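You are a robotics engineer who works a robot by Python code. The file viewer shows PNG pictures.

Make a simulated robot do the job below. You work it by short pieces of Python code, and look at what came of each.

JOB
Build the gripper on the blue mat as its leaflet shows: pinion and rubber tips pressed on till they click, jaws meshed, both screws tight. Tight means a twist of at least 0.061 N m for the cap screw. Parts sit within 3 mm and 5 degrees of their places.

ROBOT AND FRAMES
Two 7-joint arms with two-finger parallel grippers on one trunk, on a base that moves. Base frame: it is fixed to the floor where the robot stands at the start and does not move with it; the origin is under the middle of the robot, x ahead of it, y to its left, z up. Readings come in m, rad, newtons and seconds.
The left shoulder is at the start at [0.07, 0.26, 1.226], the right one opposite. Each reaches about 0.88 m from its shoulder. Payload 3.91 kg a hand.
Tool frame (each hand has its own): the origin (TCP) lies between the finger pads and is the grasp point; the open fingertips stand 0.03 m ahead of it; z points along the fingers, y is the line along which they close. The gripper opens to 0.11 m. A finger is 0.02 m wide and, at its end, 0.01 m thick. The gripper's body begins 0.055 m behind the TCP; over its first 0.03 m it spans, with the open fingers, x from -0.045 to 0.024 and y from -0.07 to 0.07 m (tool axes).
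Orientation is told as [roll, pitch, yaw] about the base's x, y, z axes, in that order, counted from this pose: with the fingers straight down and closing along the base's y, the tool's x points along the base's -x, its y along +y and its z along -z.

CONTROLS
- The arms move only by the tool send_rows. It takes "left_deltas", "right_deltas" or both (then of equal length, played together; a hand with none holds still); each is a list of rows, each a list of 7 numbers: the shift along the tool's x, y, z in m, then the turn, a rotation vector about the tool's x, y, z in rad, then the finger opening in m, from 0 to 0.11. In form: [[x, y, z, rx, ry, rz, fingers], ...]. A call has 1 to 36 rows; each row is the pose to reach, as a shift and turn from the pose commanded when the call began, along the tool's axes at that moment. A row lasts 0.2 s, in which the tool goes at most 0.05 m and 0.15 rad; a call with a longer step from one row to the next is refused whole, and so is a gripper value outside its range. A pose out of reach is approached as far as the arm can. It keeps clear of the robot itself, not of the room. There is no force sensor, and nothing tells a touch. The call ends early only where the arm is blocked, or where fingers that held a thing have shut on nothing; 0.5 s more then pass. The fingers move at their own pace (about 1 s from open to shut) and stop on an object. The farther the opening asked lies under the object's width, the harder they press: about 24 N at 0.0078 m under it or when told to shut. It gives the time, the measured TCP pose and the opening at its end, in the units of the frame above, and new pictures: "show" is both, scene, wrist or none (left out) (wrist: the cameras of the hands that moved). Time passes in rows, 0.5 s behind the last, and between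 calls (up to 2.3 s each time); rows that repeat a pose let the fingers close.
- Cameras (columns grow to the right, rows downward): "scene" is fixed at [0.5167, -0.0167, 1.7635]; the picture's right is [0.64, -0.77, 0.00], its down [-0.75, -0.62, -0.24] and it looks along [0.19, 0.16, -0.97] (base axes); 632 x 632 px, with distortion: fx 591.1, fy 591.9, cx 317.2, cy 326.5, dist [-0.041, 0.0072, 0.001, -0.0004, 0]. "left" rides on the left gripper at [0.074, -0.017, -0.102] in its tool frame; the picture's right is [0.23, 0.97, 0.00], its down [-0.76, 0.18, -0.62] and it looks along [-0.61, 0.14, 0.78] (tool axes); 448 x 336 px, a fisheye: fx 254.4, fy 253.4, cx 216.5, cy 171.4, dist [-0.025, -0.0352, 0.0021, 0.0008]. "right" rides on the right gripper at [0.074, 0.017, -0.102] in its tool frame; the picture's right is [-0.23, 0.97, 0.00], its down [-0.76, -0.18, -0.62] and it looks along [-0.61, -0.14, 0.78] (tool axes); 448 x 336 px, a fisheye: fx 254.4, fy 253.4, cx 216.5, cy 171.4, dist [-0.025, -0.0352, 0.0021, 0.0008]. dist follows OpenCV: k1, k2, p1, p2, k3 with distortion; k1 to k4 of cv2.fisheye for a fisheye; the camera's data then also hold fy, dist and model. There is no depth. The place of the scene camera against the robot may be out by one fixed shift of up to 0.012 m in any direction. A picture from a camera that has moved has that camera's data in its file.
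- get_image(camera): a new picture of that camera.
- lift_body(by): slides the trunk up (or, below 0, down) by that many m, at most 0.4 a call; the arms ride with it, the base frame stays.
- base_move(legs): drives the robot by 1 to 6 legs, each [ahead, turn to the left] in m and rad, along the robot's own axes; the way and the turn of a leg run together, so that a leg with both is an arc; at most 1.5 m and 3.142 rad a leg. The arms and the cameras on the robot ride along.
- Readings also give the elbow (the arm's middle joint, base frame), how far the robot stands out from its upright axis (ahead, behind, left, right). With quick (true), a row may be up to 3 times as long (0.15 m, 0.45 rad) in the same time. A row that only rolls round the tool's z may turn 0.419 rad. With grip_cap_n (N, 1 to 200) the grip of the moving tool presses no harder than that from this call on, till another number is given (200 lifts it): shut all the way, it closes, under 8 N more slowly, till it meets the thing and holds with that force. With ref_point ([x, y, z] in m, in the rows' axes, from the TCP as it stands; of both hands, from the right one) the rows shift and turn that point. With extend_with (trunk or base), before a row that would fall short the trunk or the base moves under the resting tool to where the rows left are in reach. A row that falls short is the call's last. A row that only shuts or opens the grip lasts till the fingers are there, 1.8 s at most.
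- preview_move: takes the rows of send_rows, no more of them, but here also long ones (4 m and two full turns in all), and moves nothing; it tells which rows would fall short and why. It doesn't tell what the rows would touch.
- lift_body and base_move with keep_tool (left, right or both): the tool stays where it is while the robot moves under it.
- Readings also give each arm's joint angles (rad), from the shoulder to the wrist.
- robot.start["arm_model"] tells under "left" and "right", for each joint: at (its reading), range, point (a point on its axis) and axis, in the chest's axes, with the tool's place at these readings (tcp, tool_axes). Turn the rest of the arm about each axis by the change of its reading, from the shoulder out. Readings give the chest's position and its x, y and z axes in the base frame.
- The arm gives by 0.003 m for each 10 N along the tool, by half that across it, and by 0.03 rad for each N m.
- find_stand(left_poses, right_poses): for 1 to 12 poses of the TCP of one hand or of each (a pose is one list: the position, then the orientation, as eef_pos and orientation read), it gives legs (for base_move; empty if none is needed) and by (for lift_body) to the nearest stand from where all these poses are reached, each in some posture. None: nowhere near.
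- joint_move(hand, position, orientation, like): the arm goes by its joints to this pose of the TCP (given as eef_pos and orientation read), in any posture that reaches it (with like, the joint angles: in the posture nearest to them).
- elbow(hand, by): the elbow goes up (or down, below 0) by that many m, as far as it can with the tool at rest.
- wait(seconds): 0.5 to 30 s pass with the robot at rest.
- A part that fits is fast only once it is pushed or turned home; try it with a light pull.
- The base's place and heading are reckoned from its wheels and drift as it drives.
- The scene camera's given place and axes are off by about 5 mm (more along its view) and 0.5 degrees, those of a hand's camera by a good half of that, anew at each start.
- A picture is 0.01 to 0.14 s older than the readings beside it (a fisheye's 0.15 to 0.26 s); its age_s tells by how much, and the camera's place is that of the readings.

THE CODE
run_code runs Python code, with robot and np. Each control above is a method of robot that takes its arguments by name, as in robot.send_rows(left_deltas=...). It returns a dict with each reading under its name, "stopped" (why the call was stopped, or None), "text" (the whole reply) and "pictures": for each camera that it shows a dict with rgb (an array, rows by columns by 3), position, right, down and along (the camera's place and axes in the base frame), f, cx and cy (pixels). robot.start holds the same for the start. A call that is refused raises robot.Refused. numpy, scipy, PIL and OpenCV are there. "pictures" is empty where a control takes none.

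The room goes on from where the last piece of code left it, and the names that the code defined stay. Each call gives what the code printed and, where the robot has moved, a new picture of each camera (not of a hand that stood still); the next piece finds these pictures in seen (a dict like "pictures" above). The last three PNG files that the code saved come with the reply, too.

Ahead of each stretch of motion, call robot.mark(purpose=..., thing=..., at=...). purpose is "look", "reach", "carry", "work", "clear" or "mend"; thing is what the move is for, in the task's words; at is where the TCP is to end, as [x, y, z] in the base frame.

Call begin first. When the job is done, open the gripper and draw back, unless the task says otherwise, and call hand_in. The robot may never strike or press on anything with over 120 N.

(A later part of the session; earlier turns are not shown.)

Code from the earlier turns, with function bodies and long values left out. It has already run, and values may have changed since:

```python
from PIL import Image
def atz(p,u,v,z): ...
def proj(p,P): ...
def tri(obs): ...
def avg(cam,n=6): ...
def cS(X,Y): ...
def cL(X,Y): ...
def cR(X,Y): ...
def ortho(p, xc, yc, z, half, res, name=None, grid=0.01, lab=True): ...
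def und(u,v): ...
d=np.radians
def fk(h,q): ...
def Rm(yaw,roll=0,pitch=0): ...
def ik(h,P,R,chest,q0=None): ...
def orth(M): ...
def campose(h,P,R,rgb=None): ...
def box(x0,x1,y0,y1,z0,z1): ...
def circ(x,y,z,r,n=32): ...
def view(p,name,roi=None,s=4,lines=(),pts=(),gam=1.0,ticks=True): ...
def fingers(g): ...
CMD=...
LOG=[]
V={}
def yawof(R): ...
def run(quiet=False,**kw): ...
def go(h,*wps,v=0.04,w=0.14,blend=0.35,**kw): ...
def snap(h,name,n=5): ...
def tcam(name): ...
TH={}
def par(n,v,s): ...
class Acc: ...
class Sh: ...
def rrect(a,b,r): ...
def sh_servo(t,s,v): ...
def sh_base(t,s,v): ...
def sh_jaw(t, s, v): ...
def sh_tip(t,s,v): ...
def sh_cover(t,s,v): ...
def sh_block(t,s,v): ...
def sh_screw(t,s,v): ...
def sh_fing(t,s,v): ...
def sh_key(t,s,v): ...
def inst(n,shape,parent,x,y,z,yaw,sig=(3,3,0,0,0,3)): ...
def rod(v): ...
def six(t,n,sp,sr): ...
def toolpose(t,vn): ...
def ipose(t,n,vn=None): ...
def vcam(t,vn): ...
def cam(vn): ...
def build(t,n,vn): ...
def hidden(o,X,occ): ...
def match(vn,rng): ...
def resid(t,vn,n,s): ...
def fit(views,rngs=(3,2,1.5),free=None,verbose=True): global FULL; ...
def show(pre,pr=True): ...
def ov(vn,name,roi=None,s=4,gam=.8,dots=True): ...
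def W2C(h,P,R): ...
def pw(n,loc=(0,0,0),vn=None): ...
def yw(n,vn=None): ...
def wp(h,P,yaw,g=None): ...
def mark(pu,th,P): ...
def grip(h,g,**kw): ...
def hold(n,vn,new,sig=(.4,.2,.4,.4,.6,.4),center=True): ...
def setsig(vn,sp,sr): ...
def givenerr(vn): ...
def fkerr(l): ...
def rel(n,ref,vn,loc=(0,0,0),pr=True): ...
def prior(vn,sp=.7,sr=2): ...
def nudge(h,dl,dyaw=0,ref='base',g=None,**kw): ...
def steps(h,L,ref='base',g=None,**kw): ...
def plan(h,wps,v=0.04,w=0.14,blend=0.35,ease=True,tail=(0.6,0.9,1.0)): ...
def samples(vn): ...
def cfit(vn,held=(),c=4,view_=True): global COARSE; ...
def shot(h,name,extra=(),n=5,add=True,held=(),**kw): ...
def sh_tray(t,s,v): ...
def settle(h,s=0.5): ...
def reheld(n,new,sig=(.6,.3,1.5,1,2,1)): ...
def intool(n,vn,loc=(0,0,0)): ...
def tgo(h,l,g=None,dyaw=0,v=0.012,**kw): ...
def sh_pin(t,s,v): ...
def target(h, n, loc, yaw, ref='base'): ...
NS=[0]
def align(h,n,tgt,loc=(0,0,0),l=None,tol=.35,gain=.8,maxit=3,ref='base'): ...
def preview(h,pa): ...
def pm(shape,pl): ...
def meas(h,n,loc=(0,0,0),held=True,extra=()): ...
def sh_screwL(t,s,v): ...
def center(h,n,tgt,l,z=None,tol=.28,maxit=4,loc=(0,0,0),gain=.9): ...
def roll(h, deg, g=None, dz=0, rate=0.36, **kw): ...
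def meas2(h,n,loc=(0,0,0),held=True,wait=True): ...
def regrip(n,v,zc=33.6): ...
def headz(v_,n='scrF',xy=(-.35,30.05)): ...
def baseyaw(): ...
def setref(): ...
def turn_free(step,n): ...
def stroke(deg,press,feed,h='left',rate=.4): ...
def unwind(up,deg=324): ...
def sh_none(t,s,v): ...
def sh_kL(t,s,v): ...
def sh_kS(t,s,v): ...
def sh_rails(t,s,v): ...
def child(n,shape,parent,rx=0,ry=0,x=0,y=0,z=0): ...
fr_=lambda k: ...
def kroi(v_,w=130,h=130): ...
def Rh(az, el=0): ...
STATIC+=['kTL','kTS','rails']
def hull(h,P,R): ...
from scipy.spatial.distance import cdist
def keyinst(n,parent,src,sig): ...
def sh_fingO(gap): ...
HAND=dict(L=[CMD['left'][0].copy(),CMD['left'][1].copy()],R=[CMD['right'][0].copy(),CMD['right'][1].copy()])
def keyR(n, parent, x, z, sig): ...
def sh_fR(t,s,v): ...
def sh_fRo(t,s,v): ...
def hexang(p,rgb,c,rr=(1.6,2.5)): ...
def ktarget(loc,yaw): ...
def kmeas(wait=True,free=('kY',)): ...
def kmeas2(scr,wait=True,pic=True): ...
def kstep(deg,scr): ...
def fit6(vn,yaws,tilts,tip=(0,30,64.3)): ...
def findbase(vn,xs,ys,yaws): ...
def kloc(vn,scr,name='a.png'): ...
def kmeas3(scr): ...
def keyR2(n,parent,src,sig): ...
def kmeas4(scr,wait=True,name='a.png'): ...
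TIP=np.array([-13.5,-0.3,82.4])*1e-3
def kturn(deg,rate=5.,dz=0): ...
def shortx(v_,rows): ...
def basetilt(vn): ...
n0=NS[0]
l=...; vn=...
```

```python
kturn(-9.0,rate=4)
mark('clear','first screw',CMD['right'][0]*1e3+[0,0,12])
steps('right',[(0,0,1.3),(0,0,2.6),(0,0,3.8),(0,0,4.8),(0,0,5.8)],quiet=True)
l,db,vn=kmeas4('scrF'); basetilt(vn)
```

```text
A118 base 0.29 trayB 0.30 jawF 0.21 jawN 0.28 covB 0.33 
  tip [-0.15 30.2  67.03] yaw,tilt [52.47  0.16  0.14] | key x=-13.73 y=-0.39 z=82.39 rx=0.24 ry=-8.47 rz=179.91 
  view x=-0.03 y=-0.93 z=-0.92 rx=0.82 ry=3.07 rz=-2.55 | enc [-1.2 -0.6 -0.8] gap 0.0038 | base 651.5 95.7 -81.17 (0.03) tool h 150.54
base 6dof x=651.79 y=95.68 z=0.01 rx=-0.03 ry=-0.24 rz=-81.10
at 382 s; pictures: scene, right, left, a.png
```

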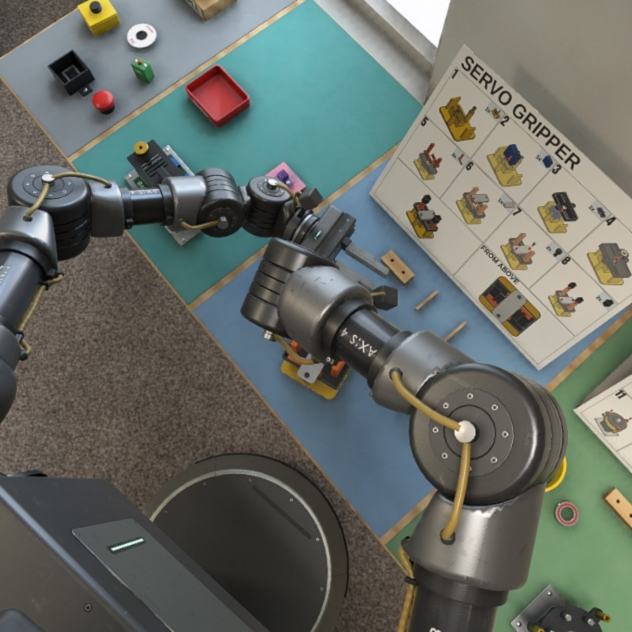

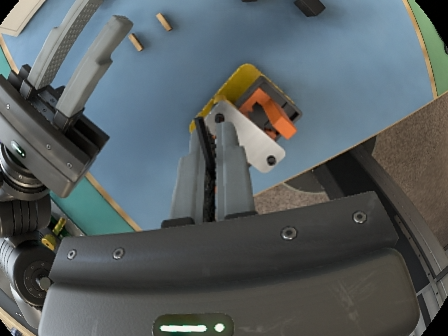

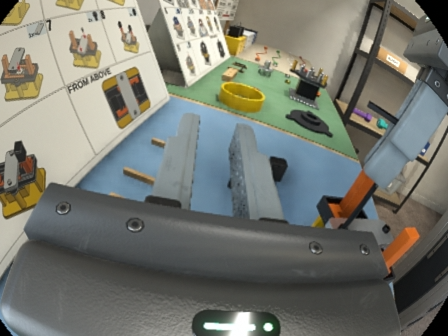

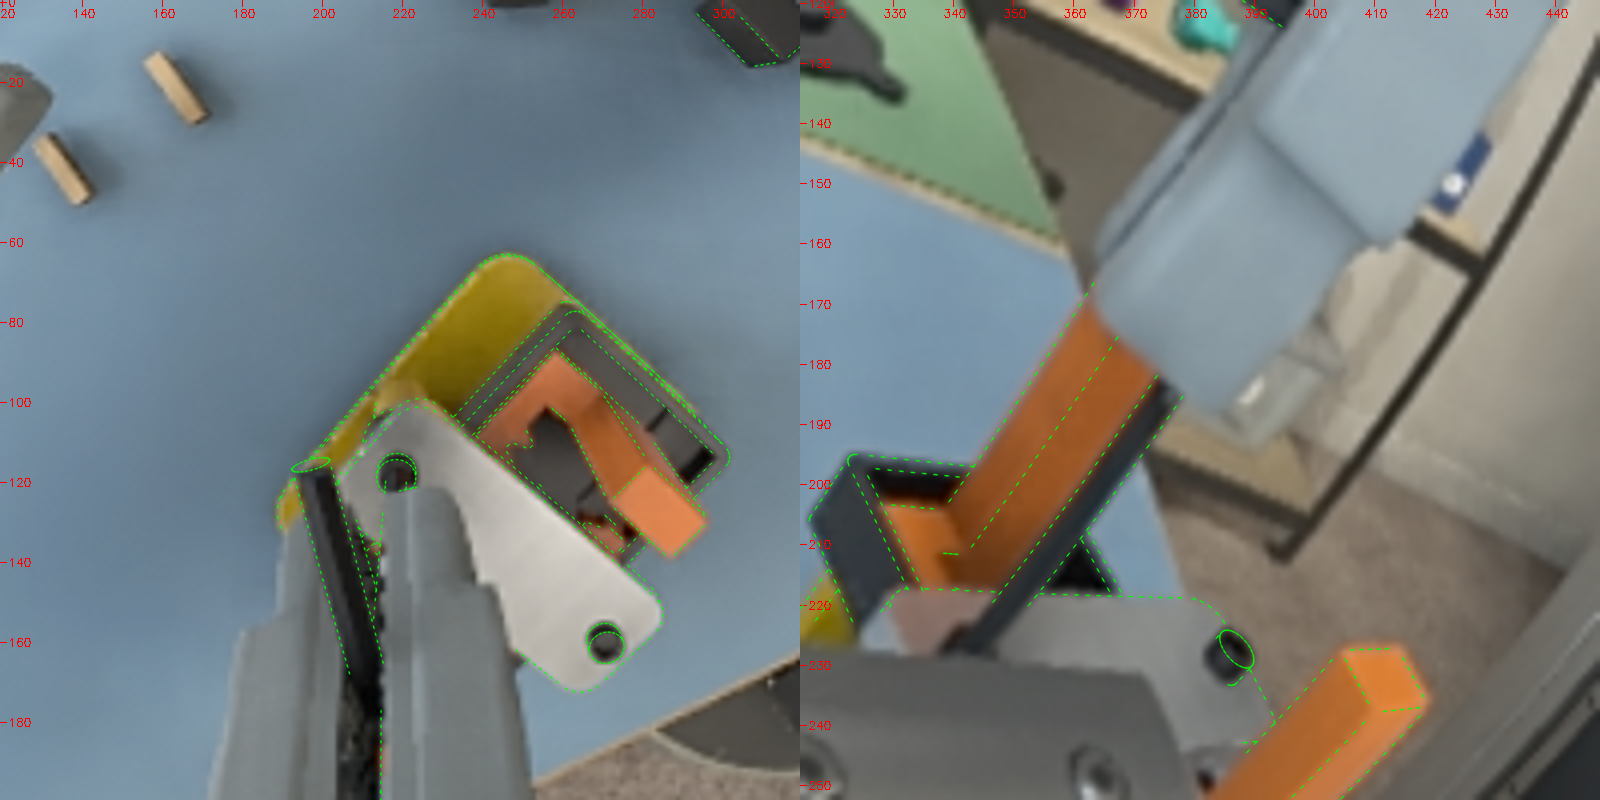

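```python
steps('right',[(0,0,2),(0,0,5),(0,0,8)],quiet=True)
l,db,vn=kmeas4('scrF',name='b.png'); t_=basetilt(vn)
assert abs(t_[0])<1 and max(abs(t_[1]),abs(t_[2]))<1 and abs(db)<1 and l[0][2]>72
P0,R0_,_=CMD['right']; R1_=rod([0,0,d(5-(l[1][0]+TH['base:rz']))])@R0_
tipW=np.array([802.1,25.7,915+55.5-92.7-1.5]); c1=W2C('right',tipW,R1_)[0]; P1=c1-R1_@TIP; print(P1,np.degrees(yawof(R1_)))
PL,RL,_=CMD['left']
pr=plan('right',[(P0+[.02,-.006,.008],R0_,0.),(P1+[-.03,0,.003],R1_,0.),(P1,R1_,0.)],v=.025)
pl=plan('left',[(HAND['L'][0]+RL@[0,0,-.02],RL,.02)],v=.02); pl=[tuple(CMD['left'])]*(len(pr)+1-len(pl))+pl
print([int(cdist(hull('left',*pl[i][:2]),hull('right',*pr[min(i,len(pr)-1)][:2])).min()) for i in range(len(pl))])
print([((pl[i][1].T@(pr[min(i,len(pr)-1)][0]+pr[min(i,len(pr)-1)][1]@TIP-pl[i][0]))*1e3).round().tolist() for i in range(len(pl))])
```

```text
A119 base 0.36 trayB 0.27 jawF 0.23 jawN 0.13 covB 0.35 
  tip [-0.02 30.16 75.35] yaw,tilt [52.37 -0.02  0.06] | key x=-13.64 y=-0.35 z=82.46 rx=0.20 ry=-8.38 rz=179.94 
  view x=-0.22 y=-0.79 z=-0.53 rx=-0.47 ry=1.99 rz=-2.45 | enc [-0.2  0.7 -0.2] gap 0.0038 | base 651.5 95.7 -81.04 (0.13) tool h 158.92
base 6dof x=651.88 y=95.97 z=0.33 rx=-0.00 ry=-0.10 rz=-81.10
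[0.8035 0.0254 0.9591] [   0.        8.4    -174.8674]
[73, 73, 79, 82, 90, 96, 87, 76, 71, 68, 67]
[[-35.0, 104.0, 13.0], [-32.0, 87.0, 25.0], [-33.0, 73.0, 41.0], [-34.0, 60.0, 57.0], [-35.0, 46.0, 73.0], [-36.0, 32.0, 80.0], [-38.0, 11.0, 69.0], [-39.0, 4.0, 52.0], [-39.0, 1.0, 48.0], [-39.0, 0.0, 45.0], [-39.0, 0.0, 45.0]]
at 384 s; pictures: scene, right, b.png
```

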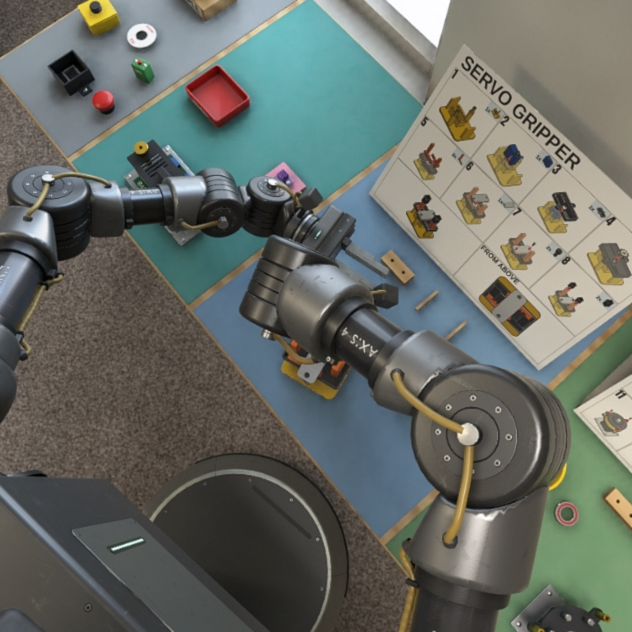

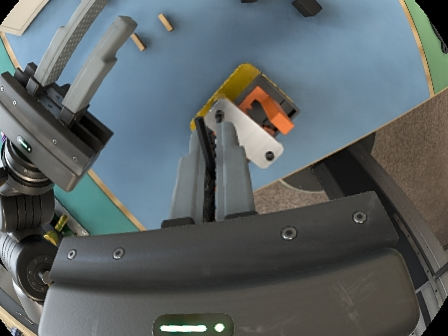

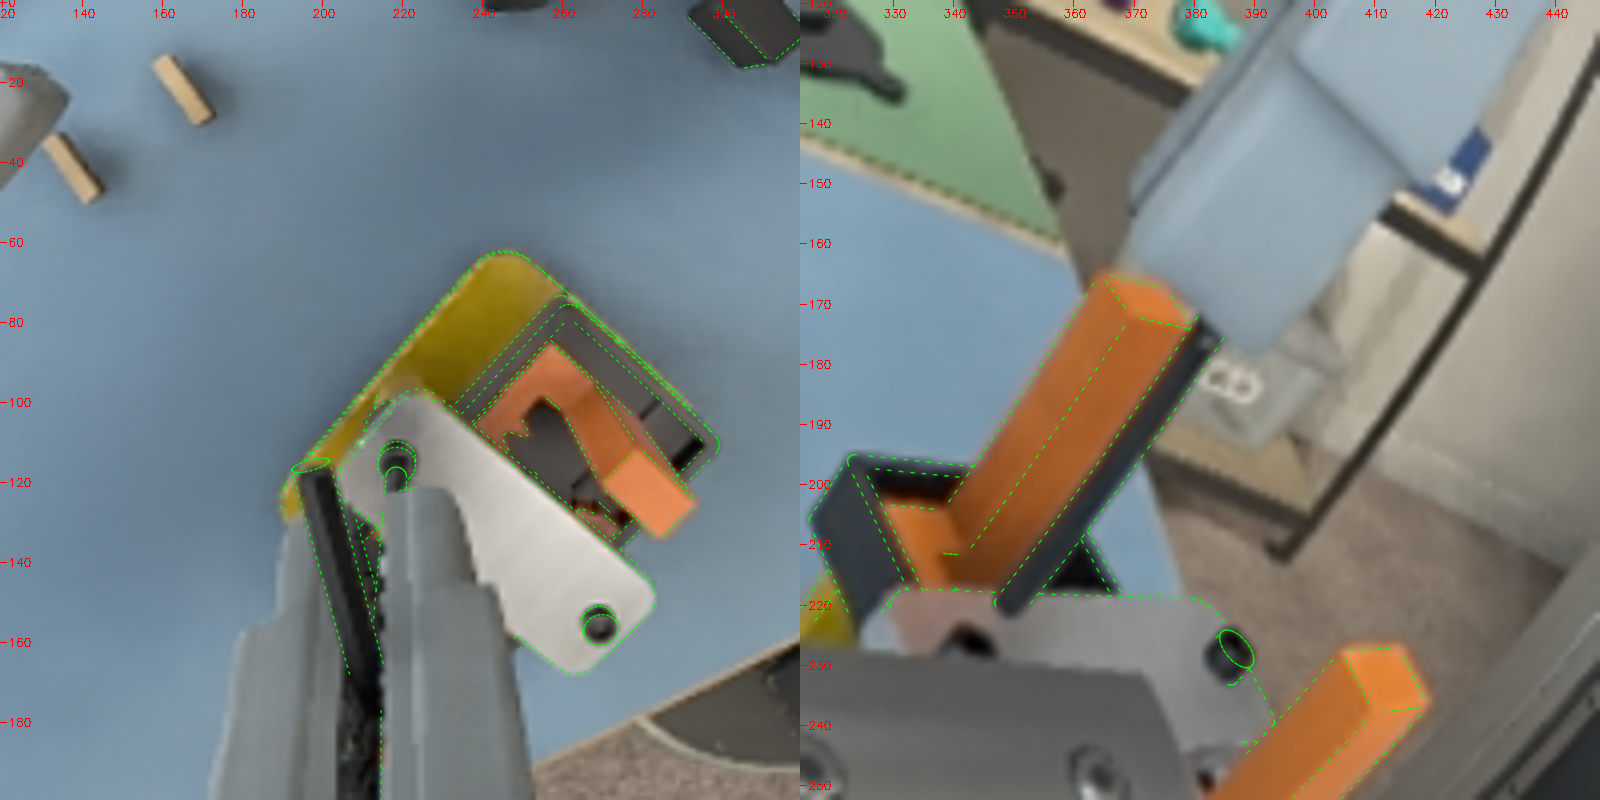

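```python
mark('carry','hex key',P1*1e3)
run(left=pl,right=pr,quiet=True); settle('left'); settle('right')
def handmeas():
    NS[0]+=1; vn='A%d'%NS[0]; vb='B'+vn[1:]; shot('right',vn,add=False); shot('left',vb,add=False)
    keyR2('kZ','tool@'+vn,'kY',(1.5,.4,1.5,.3,1,1)); inst('fR',sh_fingO(3.6),'tool@'+vn,0,0,0,0,(0,)*6); V[vb]['occ']=['fR']; V[vb]['objs']=V[vb]['objs']+['kZ','kZS']
    cfit(vb,['kZ'],view_=False); P,R=toolpose(Acc(),vb)
    out=[R.T@(pw('kZ',loc)-P) for loc in[(0,0,92.7),(0,0,37),(0,0,0),(33,0,92.7)]]; print(np.round(out,2))
    Pr,Rr=toolpose(Acc(),vn); print('right fingertip corners',[(R.T@(Pr+Rr@[x,0,31.6]-P)).round(1) for x in(-10,10)])
    ov(vb,'a.png',(130,0,330,200),5); return out
o=handmeas()
```

```text
settled 386.9 [-0.2 -2.5 -1.1] [-3.  0. -2.]
settled 387.4 [-0.8  0.7 -0.3] [-1. -0. -5.]
A120 base 0.41 tipA 0.25 tipB 0.31 block 0.14 trayB 0.44 covB 0.48 rails 0.25 fing 0.24 x=-0.37 y=-0.84 z=-0.54 rx=-1.60 ry=-0.28 rz=-3.26
B120 tipA 0.20 trayB 0.31 jawF 0.18 jawN 0.22 covB 0.20 rails 0.17 scrN 0.16 fing 0.27 x=-0.41 y=-1.13 z=-3.06 rx=-3.00 ry=0.34 rz=-1.77
B120 tipA 0.21 trayB 0.22 jawF 0.16 jawN 0.18 covB 0.25 rails 0.20 scrN 0.17 fing 0.27 kZ 0.20 kZS 0.27 x=-0.41 y=-1.13 z=-3.06 rx=-3.00 ry=0.34 rz=-1.77
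[[ 54.9    1.92  44.44]
 [ -0.8    1.27  44.2 ]
 [-37.8    0.84  44.04]
 [ 55.28 -31.08  44.29]]
right fingertip corners [array([14.4,  3.9, 44.4]), array([ 17.4, -15.9,  44.4])]
at 387 s; pictures: scene, right, left, a.png
```

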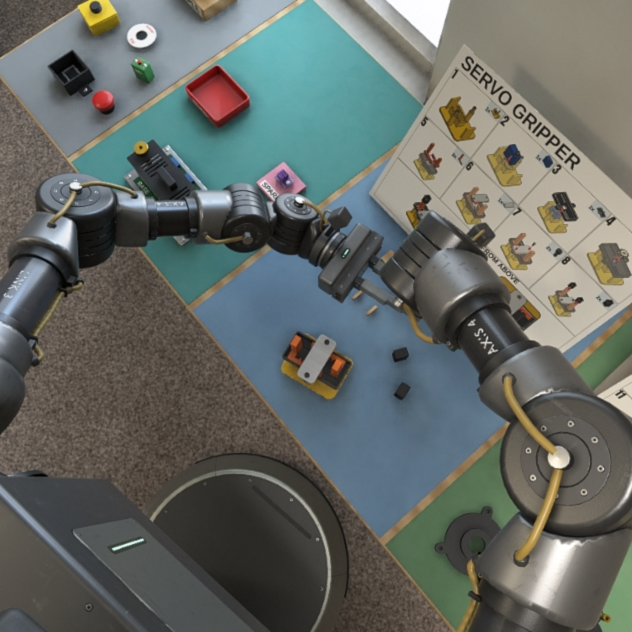

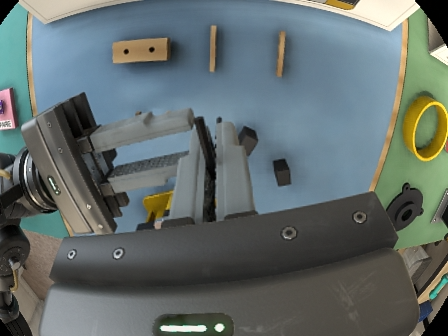

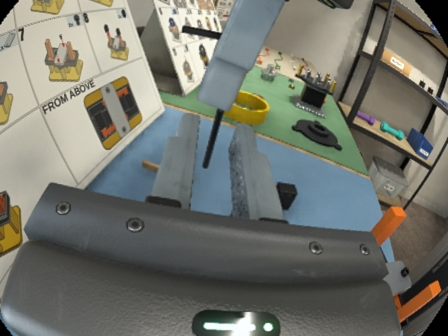

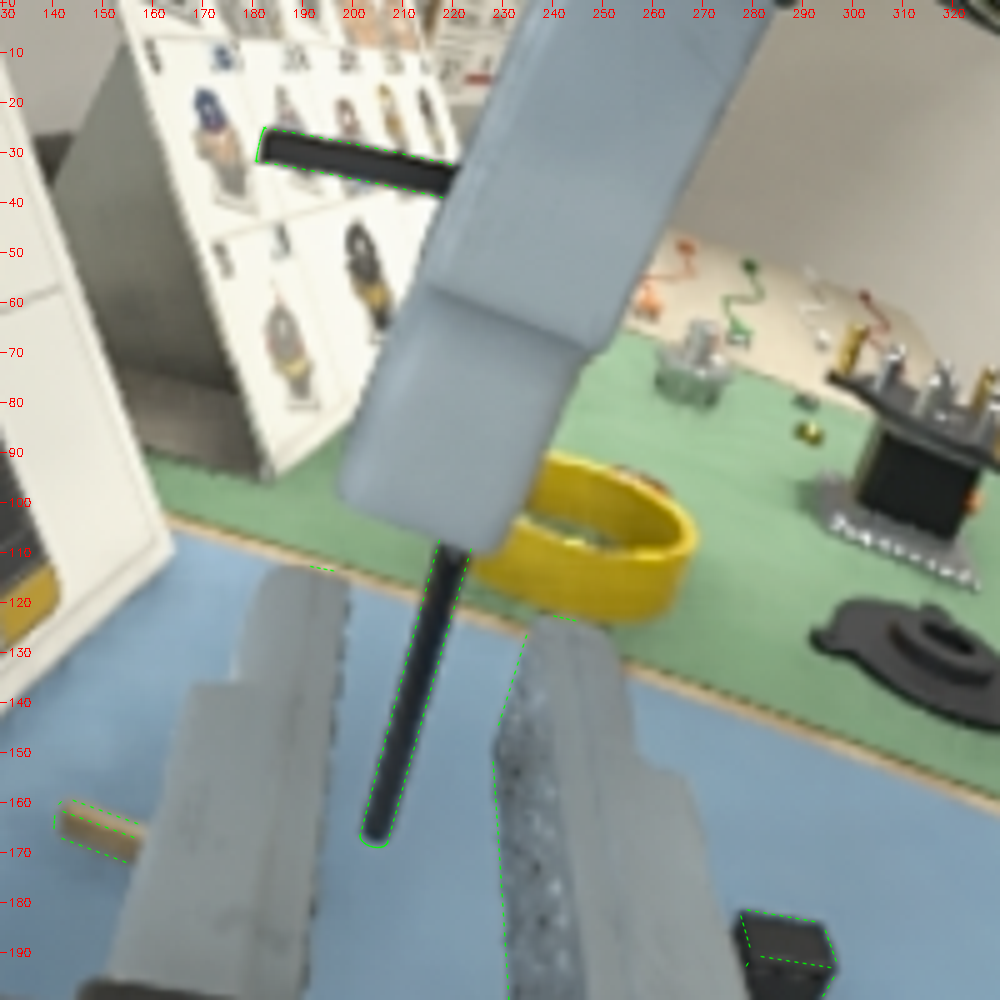

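```python
import warnings; warnings.filterwarnings('ignore')
mark('reach','hex key',HAND['L'][0]*1e3)
tgo('left',(0.3,0.8,19.5),quiet=True); settle('left'); o=handmeas()
assert abs(o[1][1])<1.6 and 22<o[1][2]<27
grip('left',0.0,quiet=True); settle('left'); g_=LOG[-1][5]['left_finger_gap']; print(g_); assert .002<g_<.0048
grip('right',0.02,quiet=True); settle('right'); settle('left')
inst('kH',sh_none,'tool',o[0][0],0,o[1][2],-90,(1,.2,1,1,5,.4))
inst('fR',sh_fingO(20),'tool@A%d'%NS[0],0,0,0,0,(0,)*6)
view(avg('left',4),'b.png',(130,0,330,200),4)
```

```text
settled 389.3 [ 0.4 -1.6 -0.5] [-4.  0. -1.]
A121 base 0.52 tipA 0.20 tipB 0.27 block 0.14 trayB 0.52 covB 0.47 rails 0.23 fing 0.23 x=-0.39 y=-0.85 z=-0.53 rx=-1.51 ry=-0.28 rz=-3.79
B121 tipA 0.27 trayB 0.52 jawF 0.31 jawN 0.18 covB 0.46 rails 0.21 scrN 0.36 fing 0.22 x=0.28 y=-0.72 z=-2.90 rx=-2.92 ry=-0.59 rz=-0.23
B121 tipA 0.31 trayB 0.49 jawF 0.18 jawN 0.85 covB 0.38 rails 0.21 scrN 0.19 fing 0.22 kZ 0.20 kZS 0.23 x=0.28 y=-0.72 z=-2.90 rx=-2.92 ry=-0.59 rz=-0.23
[[ 54.99   1.6   25.22]
 [ -0.71   1.    25.01]
 [-37.7    0.6   24.88]
 [ 55.35 -31.4   25.03]]
right fingertip corners [array([14.1,  3.9, 25.3]), array([ 17. , -15.9,  25.3])]
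settled 390.5 [-0.5 -2.  -1.2] [-3. -1. -2.]
0.0036
settled 391.8 [-2.2  0.1  0.1] [-0.  1.  4.]
settled 392.4 [ 0.8 -1.9 -2.5] [-4.  1. -5.]
at 392 s; pictures: scene, right, left, a.png, b.png
```

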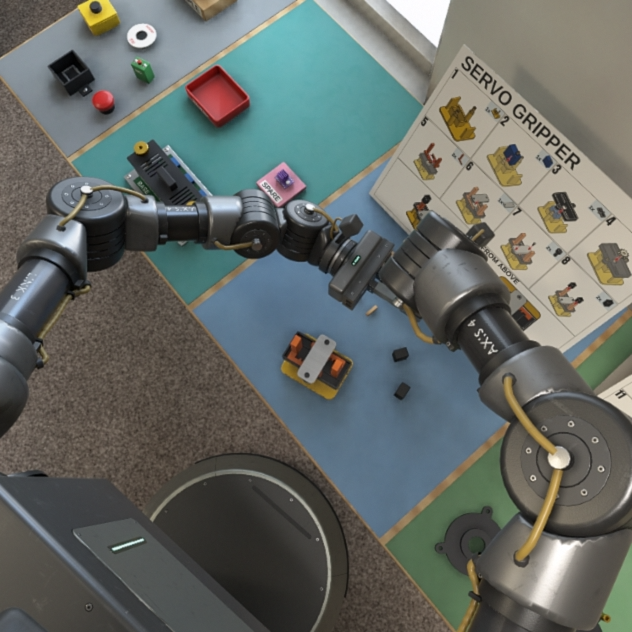

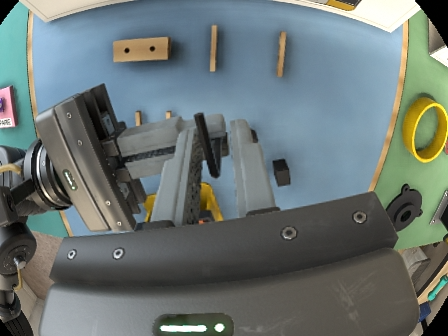

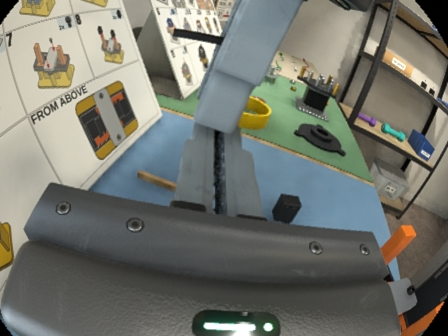

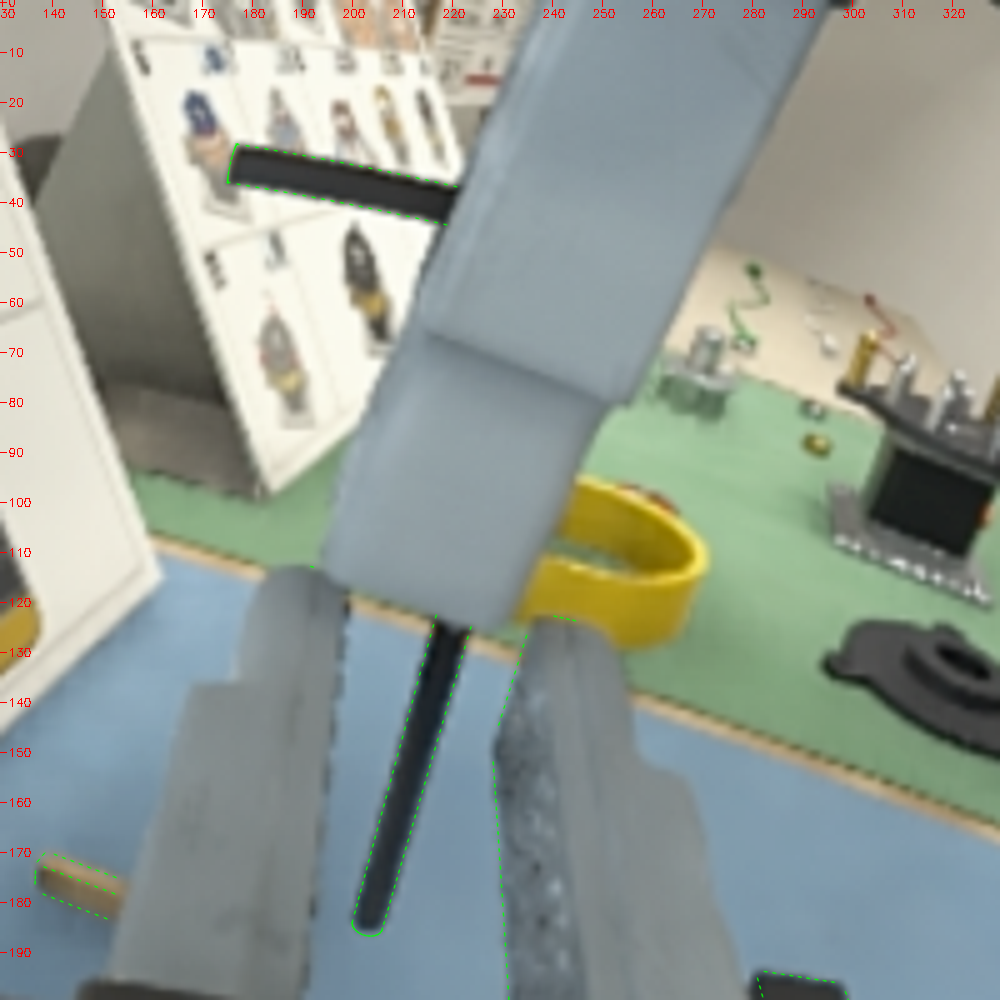

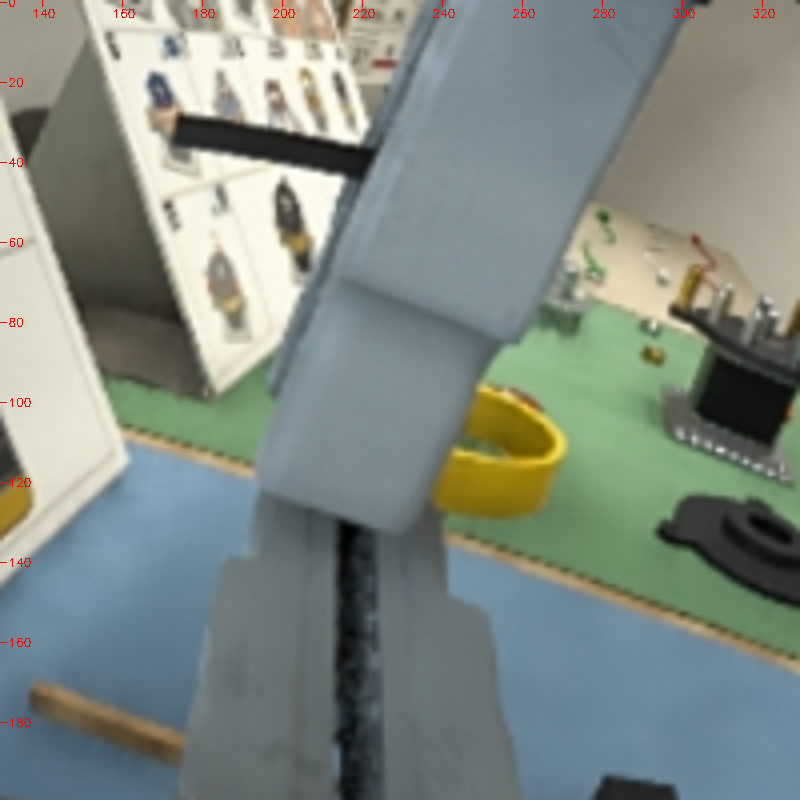

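```python
P0,R0_,_=CMD['right']; PL,RL,_=CMD['left']
pr=plan('right',[(P0+[-.035,-.003,.02],R0_,.02),(np.array([.64,-.2,1.0]),Rm(d(-174)),.04)],v=.04)
for k,val in dict(x=828.9,y=-41.3,z=9.94,ry=0,rz=-10.1).items(): TH['kT:'+k]=val
Pk=pw('kT',(0,55.2,25.0)); Pc=Pk+[0.3,1.5,0.6]
pl=[tuple(CMD['left'])]*4+plan('left',[wp('left',Pc+[0,0,40],-280.1,0.),wp('left',Pc+[0,0,10],-280.1,0.)],v=.025)
print([int(cdist(hull('left',*pl[i][:2]),hull('right',*pr[min(i,len(pr)-1)][:2])).min()) for i in range(len(pl))])
print([((pr[i][1].T@(np.array([.8021,.0257,.96])-pr[i][0]))*1e3).round().tolist() for i in range(4)])
mark('carry','hex key',Pk)
run(left=pl,right=pr); settle('left')
shot('left','L50',['kHL','kHS'],held=['kH'],add=False); print(show('kH',False)); l=rel('kH','kT','L50')[0]; rel('kH','kT','L50',(0,70,0)); rel('kH','kT','L50',(33,0,0)); intool('rails','L50',(-16,70,8)); ov('L50','a.png',(110,0,330,220),4)
```

```text
[49, 68, 103, 133, 154, 176, 202, 229, 230, 222, 212, 201, 193, 182, 167, 157, 165, 169, 171, 172]
[[13.0, -0.0, 10.0], [39.0, -13.0, 26.0], [61.0, -43.0, 31.0], [83.0, -73.0, 34.0]]
left t 396.8 cmd [0.8389 0.0145 0.846 ] yaw 79.9 err mm [ 0.9 -0.9 -1.2] mrad [-1. -1.  0.] gap 0.0036 q [1.553, -0.22, -2.229, 0.785, -1.059, 0.429, -2.183]
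right t 396.8 cmd [ 0.64 -0.2   1.  ] yaw -174.0 err mm [-1.9  0.6  0.1] mrad [-1. -4. -4.] gap 0.0397 q [2.075, 0.463, -2.133, 2.251, -1.045, 0.155, 0.026]
settled 397.3 [ 0.8 -1.  -1.3] [-1. -1.  0.]
L50 base 0.17 tipA 0.27 tipB 0.36 block 0.29 servoB 0.18 trayB 0.14 pinB 0.73 jawF 0.28 jawN 0.20 covB 0.20 rails 0.17 kHL 0.29 kHS 0.30 fing 0.15 x=-0.22 y=-2.31 z=-0.60 rx=-3.73 ry=-5.26 rz=3.39
x=55.15 y=-0.01 z=24.69 rx=0.04 ry=-2.61 rz=-90.34
kH (0, 0, 0) in kT [ 0.56 -0.8  10.46] yaw,ry,rx [-0.14 -0.36  2.45]
kH (0, 70, 0) in kT [ 0.71 69.13 13.45] yaw,ry,rx [-0.14 -0.36  2.45]
kH (33, 0, 0) in kT [33.55 -0.89 10.67] yaw,ry,rx [-0.14 -0.36  2.45]
rails in tool [-15.68   0.62  36.9 ] yaw diff -90.03
at 397 s; pictures: scene, right, left, a.png
```

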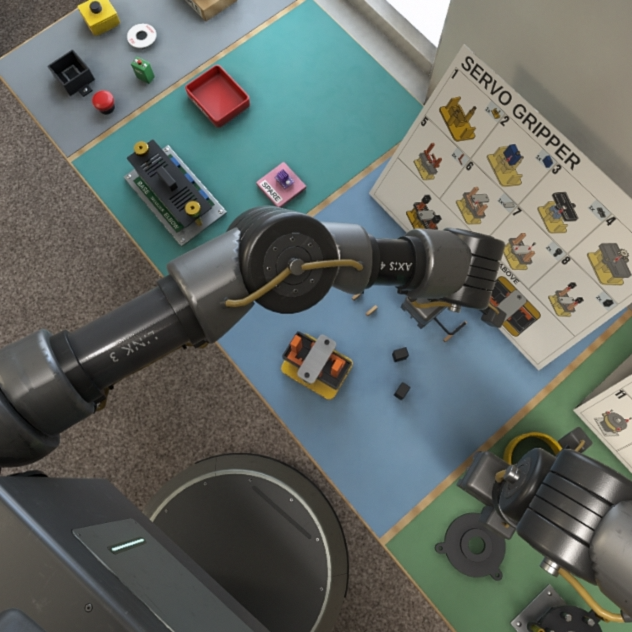

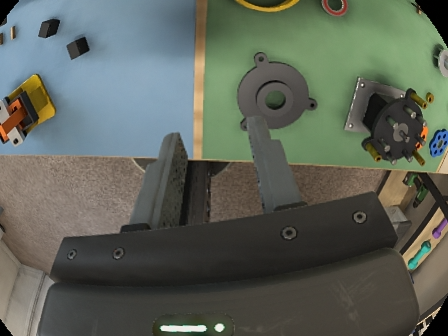

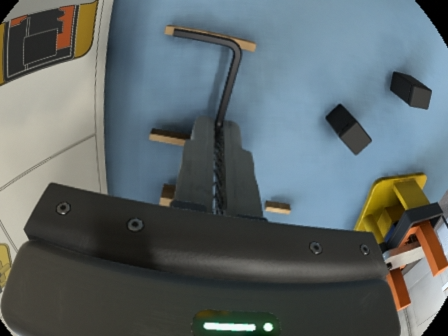

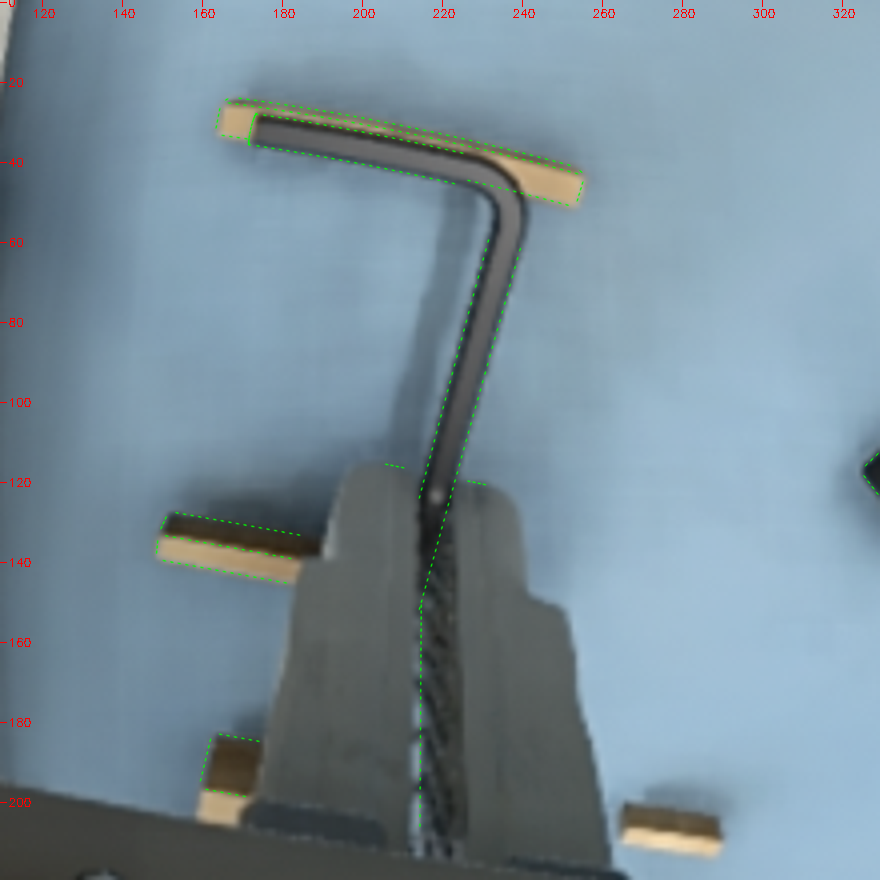

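```python
tgo('left',(-0.5,0,9.8),v=.005,quiet=True); settle('left')
par('kH:ry',0,.5); shot('left','L51',['kHL','kHS'],held=['kH'],add=False); l=rel('kH','kT','L51')[0]; rel('kH','kT','L51',(0,70,0)); intool('rails','L51',(-16,70,8)); ov('L51','b.png',(110,0,330,220),4)
assert abs(l[1])<1.8 and abs(l[2])<1.2
grip('left',0.02,quiet=True); settle('left')
for k in('x','y','z','rz'): par('kT:'+k,TH['kT:'+k],1)
STATIC+=['kTL','kTS']; shot('left','L52',held=['kT'],add=False); print(show('kT',False)); ov('L52','a.png',(110,0,330,220),4)
print(show('tipA',False),show('tipB',False),{k:round(v,2) for k,v in TH.items() if k[:2] in('t.','j.')})
```

```text
settled 398.6 [-0.9 -1.7  0.3] [-1. -1.  0.]
L51 base 0.16 tipA 0.26 tipB 0.33 block 0.38 servoB 0.13 trayB 0.14 pinB 0.50 jawF 0.29 jawN 0.15 covB 0.18 scrF 0.18 rails 0.24 kHL 0.40 kHS 0.34 fing 0.16 x=-0.73 y=-2.13 z=0.19 rx=-3.53 ry=-6.47 rz=2.79
kH (0, 0, 0) in kT [-0.07 -0.14  1.18] yaw,ry,rx [ 0.1  -0.11 -0.06]
kH (0, 70, 0) in kT [-0.19 69.86  1.11] yaw,ry,rx [ 0.1  -0.11 -0.06]
rails in tool [-15.05   0.09  27.89] yaw diff -90.00
settled 399.9 [ 0.1 -2.2 -0. ] [-1. -1.  0.]
L52 base 0.12 tipA 0.25 tipB 0.32 block 0.81 servoB 0.14 trayB 0.13 pinB 0.40 jawF 0.29 jawN 0.12 covB 0.19 scrF 0.22 rails 0.23 kTL 0.40 kTS 0.21 fing 0.35 x=-0.44 y=-2.36 z=-0.48 rx=-3.37 ry=-5.80 rz=2.68
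x=828.89 y=-41.22 z=10.82 rx=0.00 ry=3.05 rz=-10.01
x=706.33 y=-36.85 z=0.00 rx=0.00 ry=0.00 rz=-84.46 x=752.01 y=2.02 z=0.00 rx=0.00 ry=0.00 rz=-124.83 {'j.a': np.float64(4.9), 'j.b': np.float64(7.72), 'j.h': np.float64(57.26), 'j.rh': np.float64(8.42), 'j.y0': np.float64(-20.84), 'j.y1': np.float64(-14.23), 'j.L': np.float64(55.13), 'j.t0': np.float64(14.11), 'j.p': np.float64(6.28), 'j.y2': np.float64(-10.35), 'j.w0': np.float64(2.2), 'j.w1': np.float64(0.72), 't.a': np.float64(7.54), 't.b': np.float64(10.6), 't.h': np.float64(26.34)}
at 400 s; pictures: scene, left, b.png, a.png
```

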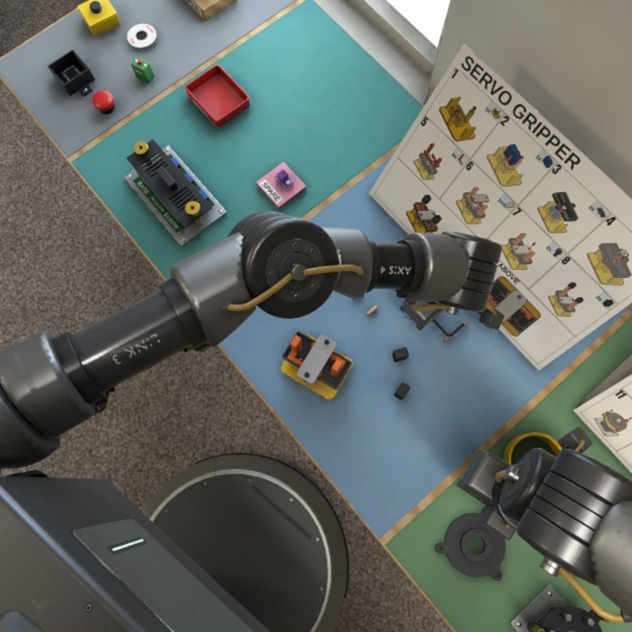

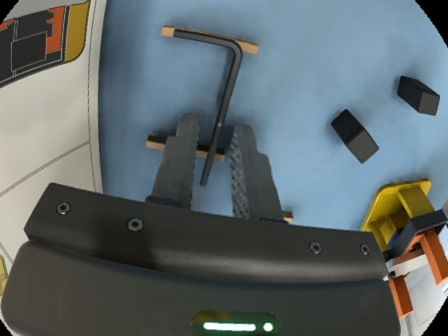

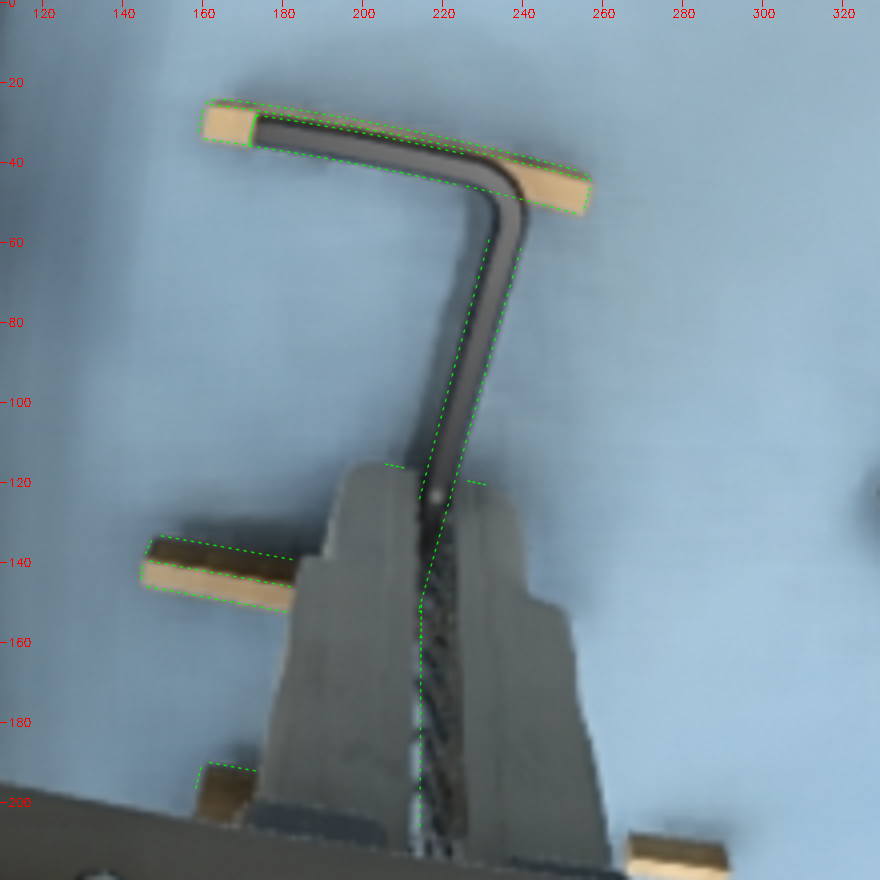

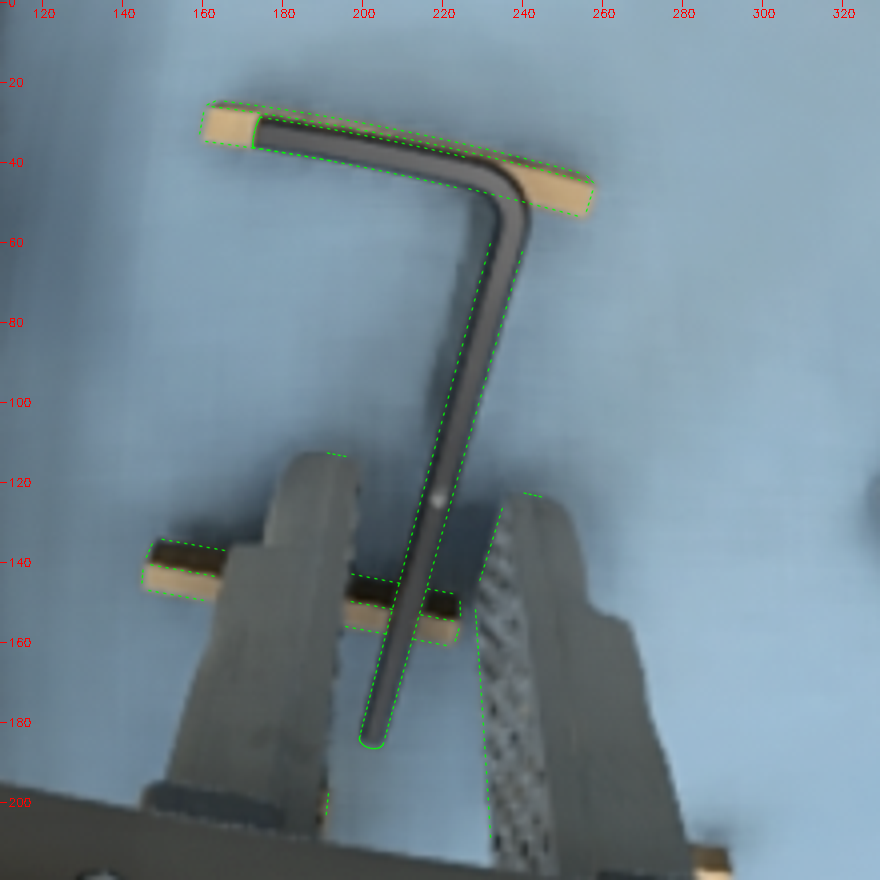

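```python
for k,val in dict(z=10.0,ry=0).items(): TH['kT:'+k]=val
P0,R0_,_=CMD['left']; yB=TH['tipB:rz']-90; G=pw('tipB',(0,0,37.5))+[-.3,1.2,.5]
mark('reach','first rubber tip',G)
go('left',(P0+[0,0,.035],R0_,.02),wp('left',G+[8,0,38],yB,.032),wp('left',G+[0,0,24],yB,.032),v=.03)
settle('left')
for k in('x','y','rz'): par('tipB:'+k,TH['tipB:'+k],1)
shot('left','L53',held=['tipB'],add=False); lt=intool('tipB','L53'); ov('L53','a.png',(130,40,330,220),5,gam=.6)
```

```text
left t 402.9 cmd [0.7517 0.0032 0.8625] yaw 145.2 err mm [ 1.3 -1.7  0.4] mrad [ 1.  0. -5.] gap 0.0324 q [1.576, -0.065, -1.965, 1.306, -1.192, 0.105, -0.787]
settled 403.4 [ 1.5 -1.6  0.4] [ 1.  0. -6.]
L53 base 0.53 tipA 0.18 tipB 0.27 block 0.21 rails 0.13 kTL 0.32 fing 0.26 x=1.29 y=-1.82 z=-0.37 rx=1.38 ry=-2.21 rz=-5.92
tipB in tool [-1.    0.03 61.63] yaw diff -269.77
at 403 s; pictures: scene, left, a.png
```

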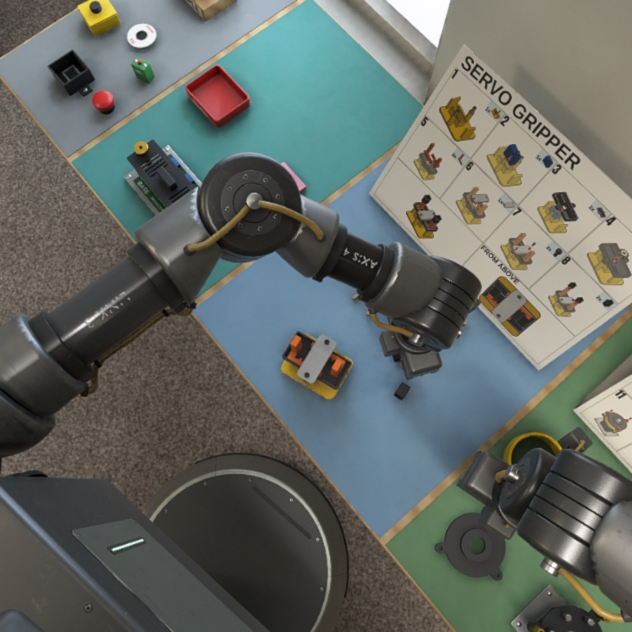

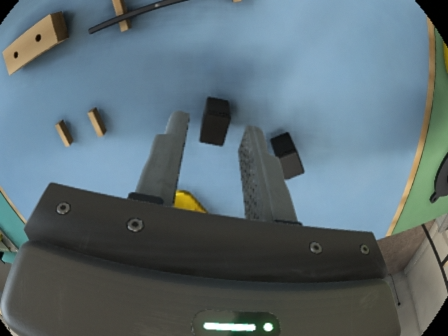

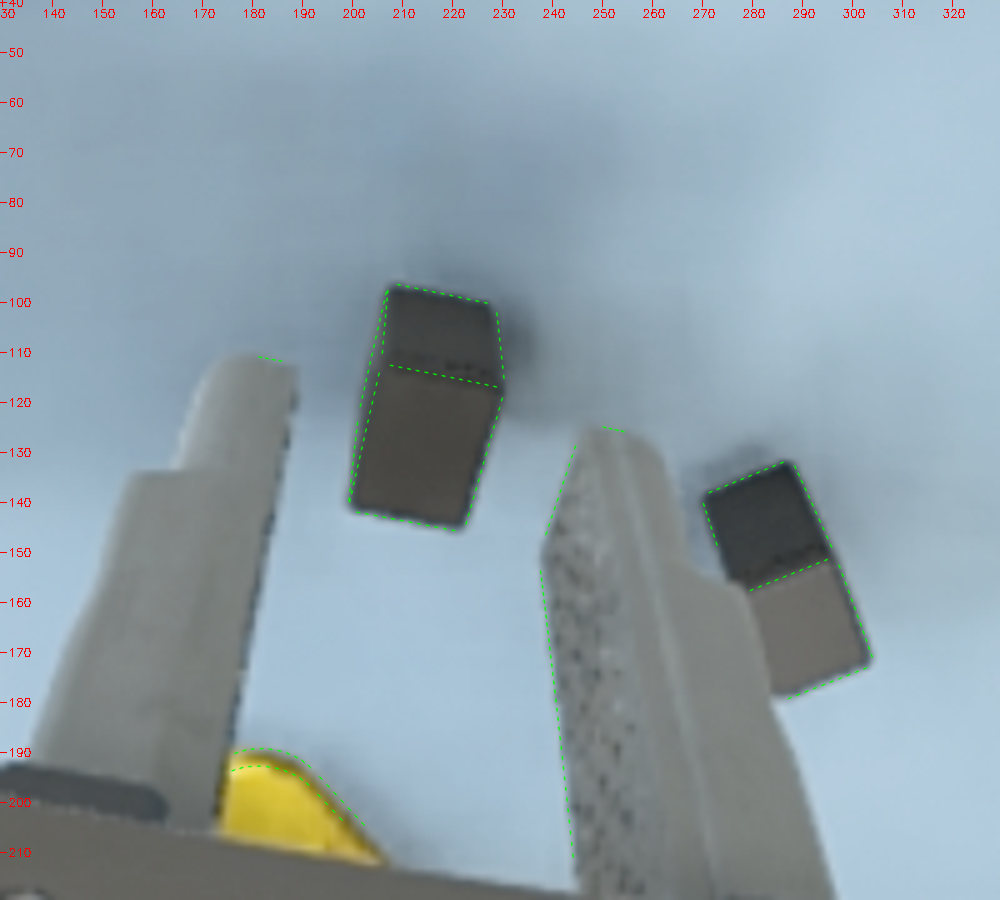

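```python
tgo('left',(-0.6,0,23.2),quiet=True); grip('left',0.0); settle('left')
shot('left','L54',held=['tipB'],add=False); lt=intool('tipB','L54'); ov('L54','a.png',(130,40,330,220),5,gam=.6)
```

```text
left t 405.4 cmd [0.7512 0.0036 0.8393] yaw 145.2 err mm [-0.2 -0.6 -0.5] mrad [ 1.  0. -5.] gap 0.0155 q [1.534, -0.073, -1.988, 1.271, -1.164, 0.086, -0.808]
settled 405.9 [-0.2 -0.6 -0.5] [ 1.  0. -6.]
L54 tipA 0.23 tipB 0.35 block 0.14 rails 0.11 kTL 0.47 fing 0.19 x=1.15 y=-2.03 z=-0.21 rx=1.48 ry=-0.63 rz=-5.38
tipB in tool [-0.36  0.28 38.59] yaw diff -269.92
at 406 s; pictures: scene, left, a.png
```

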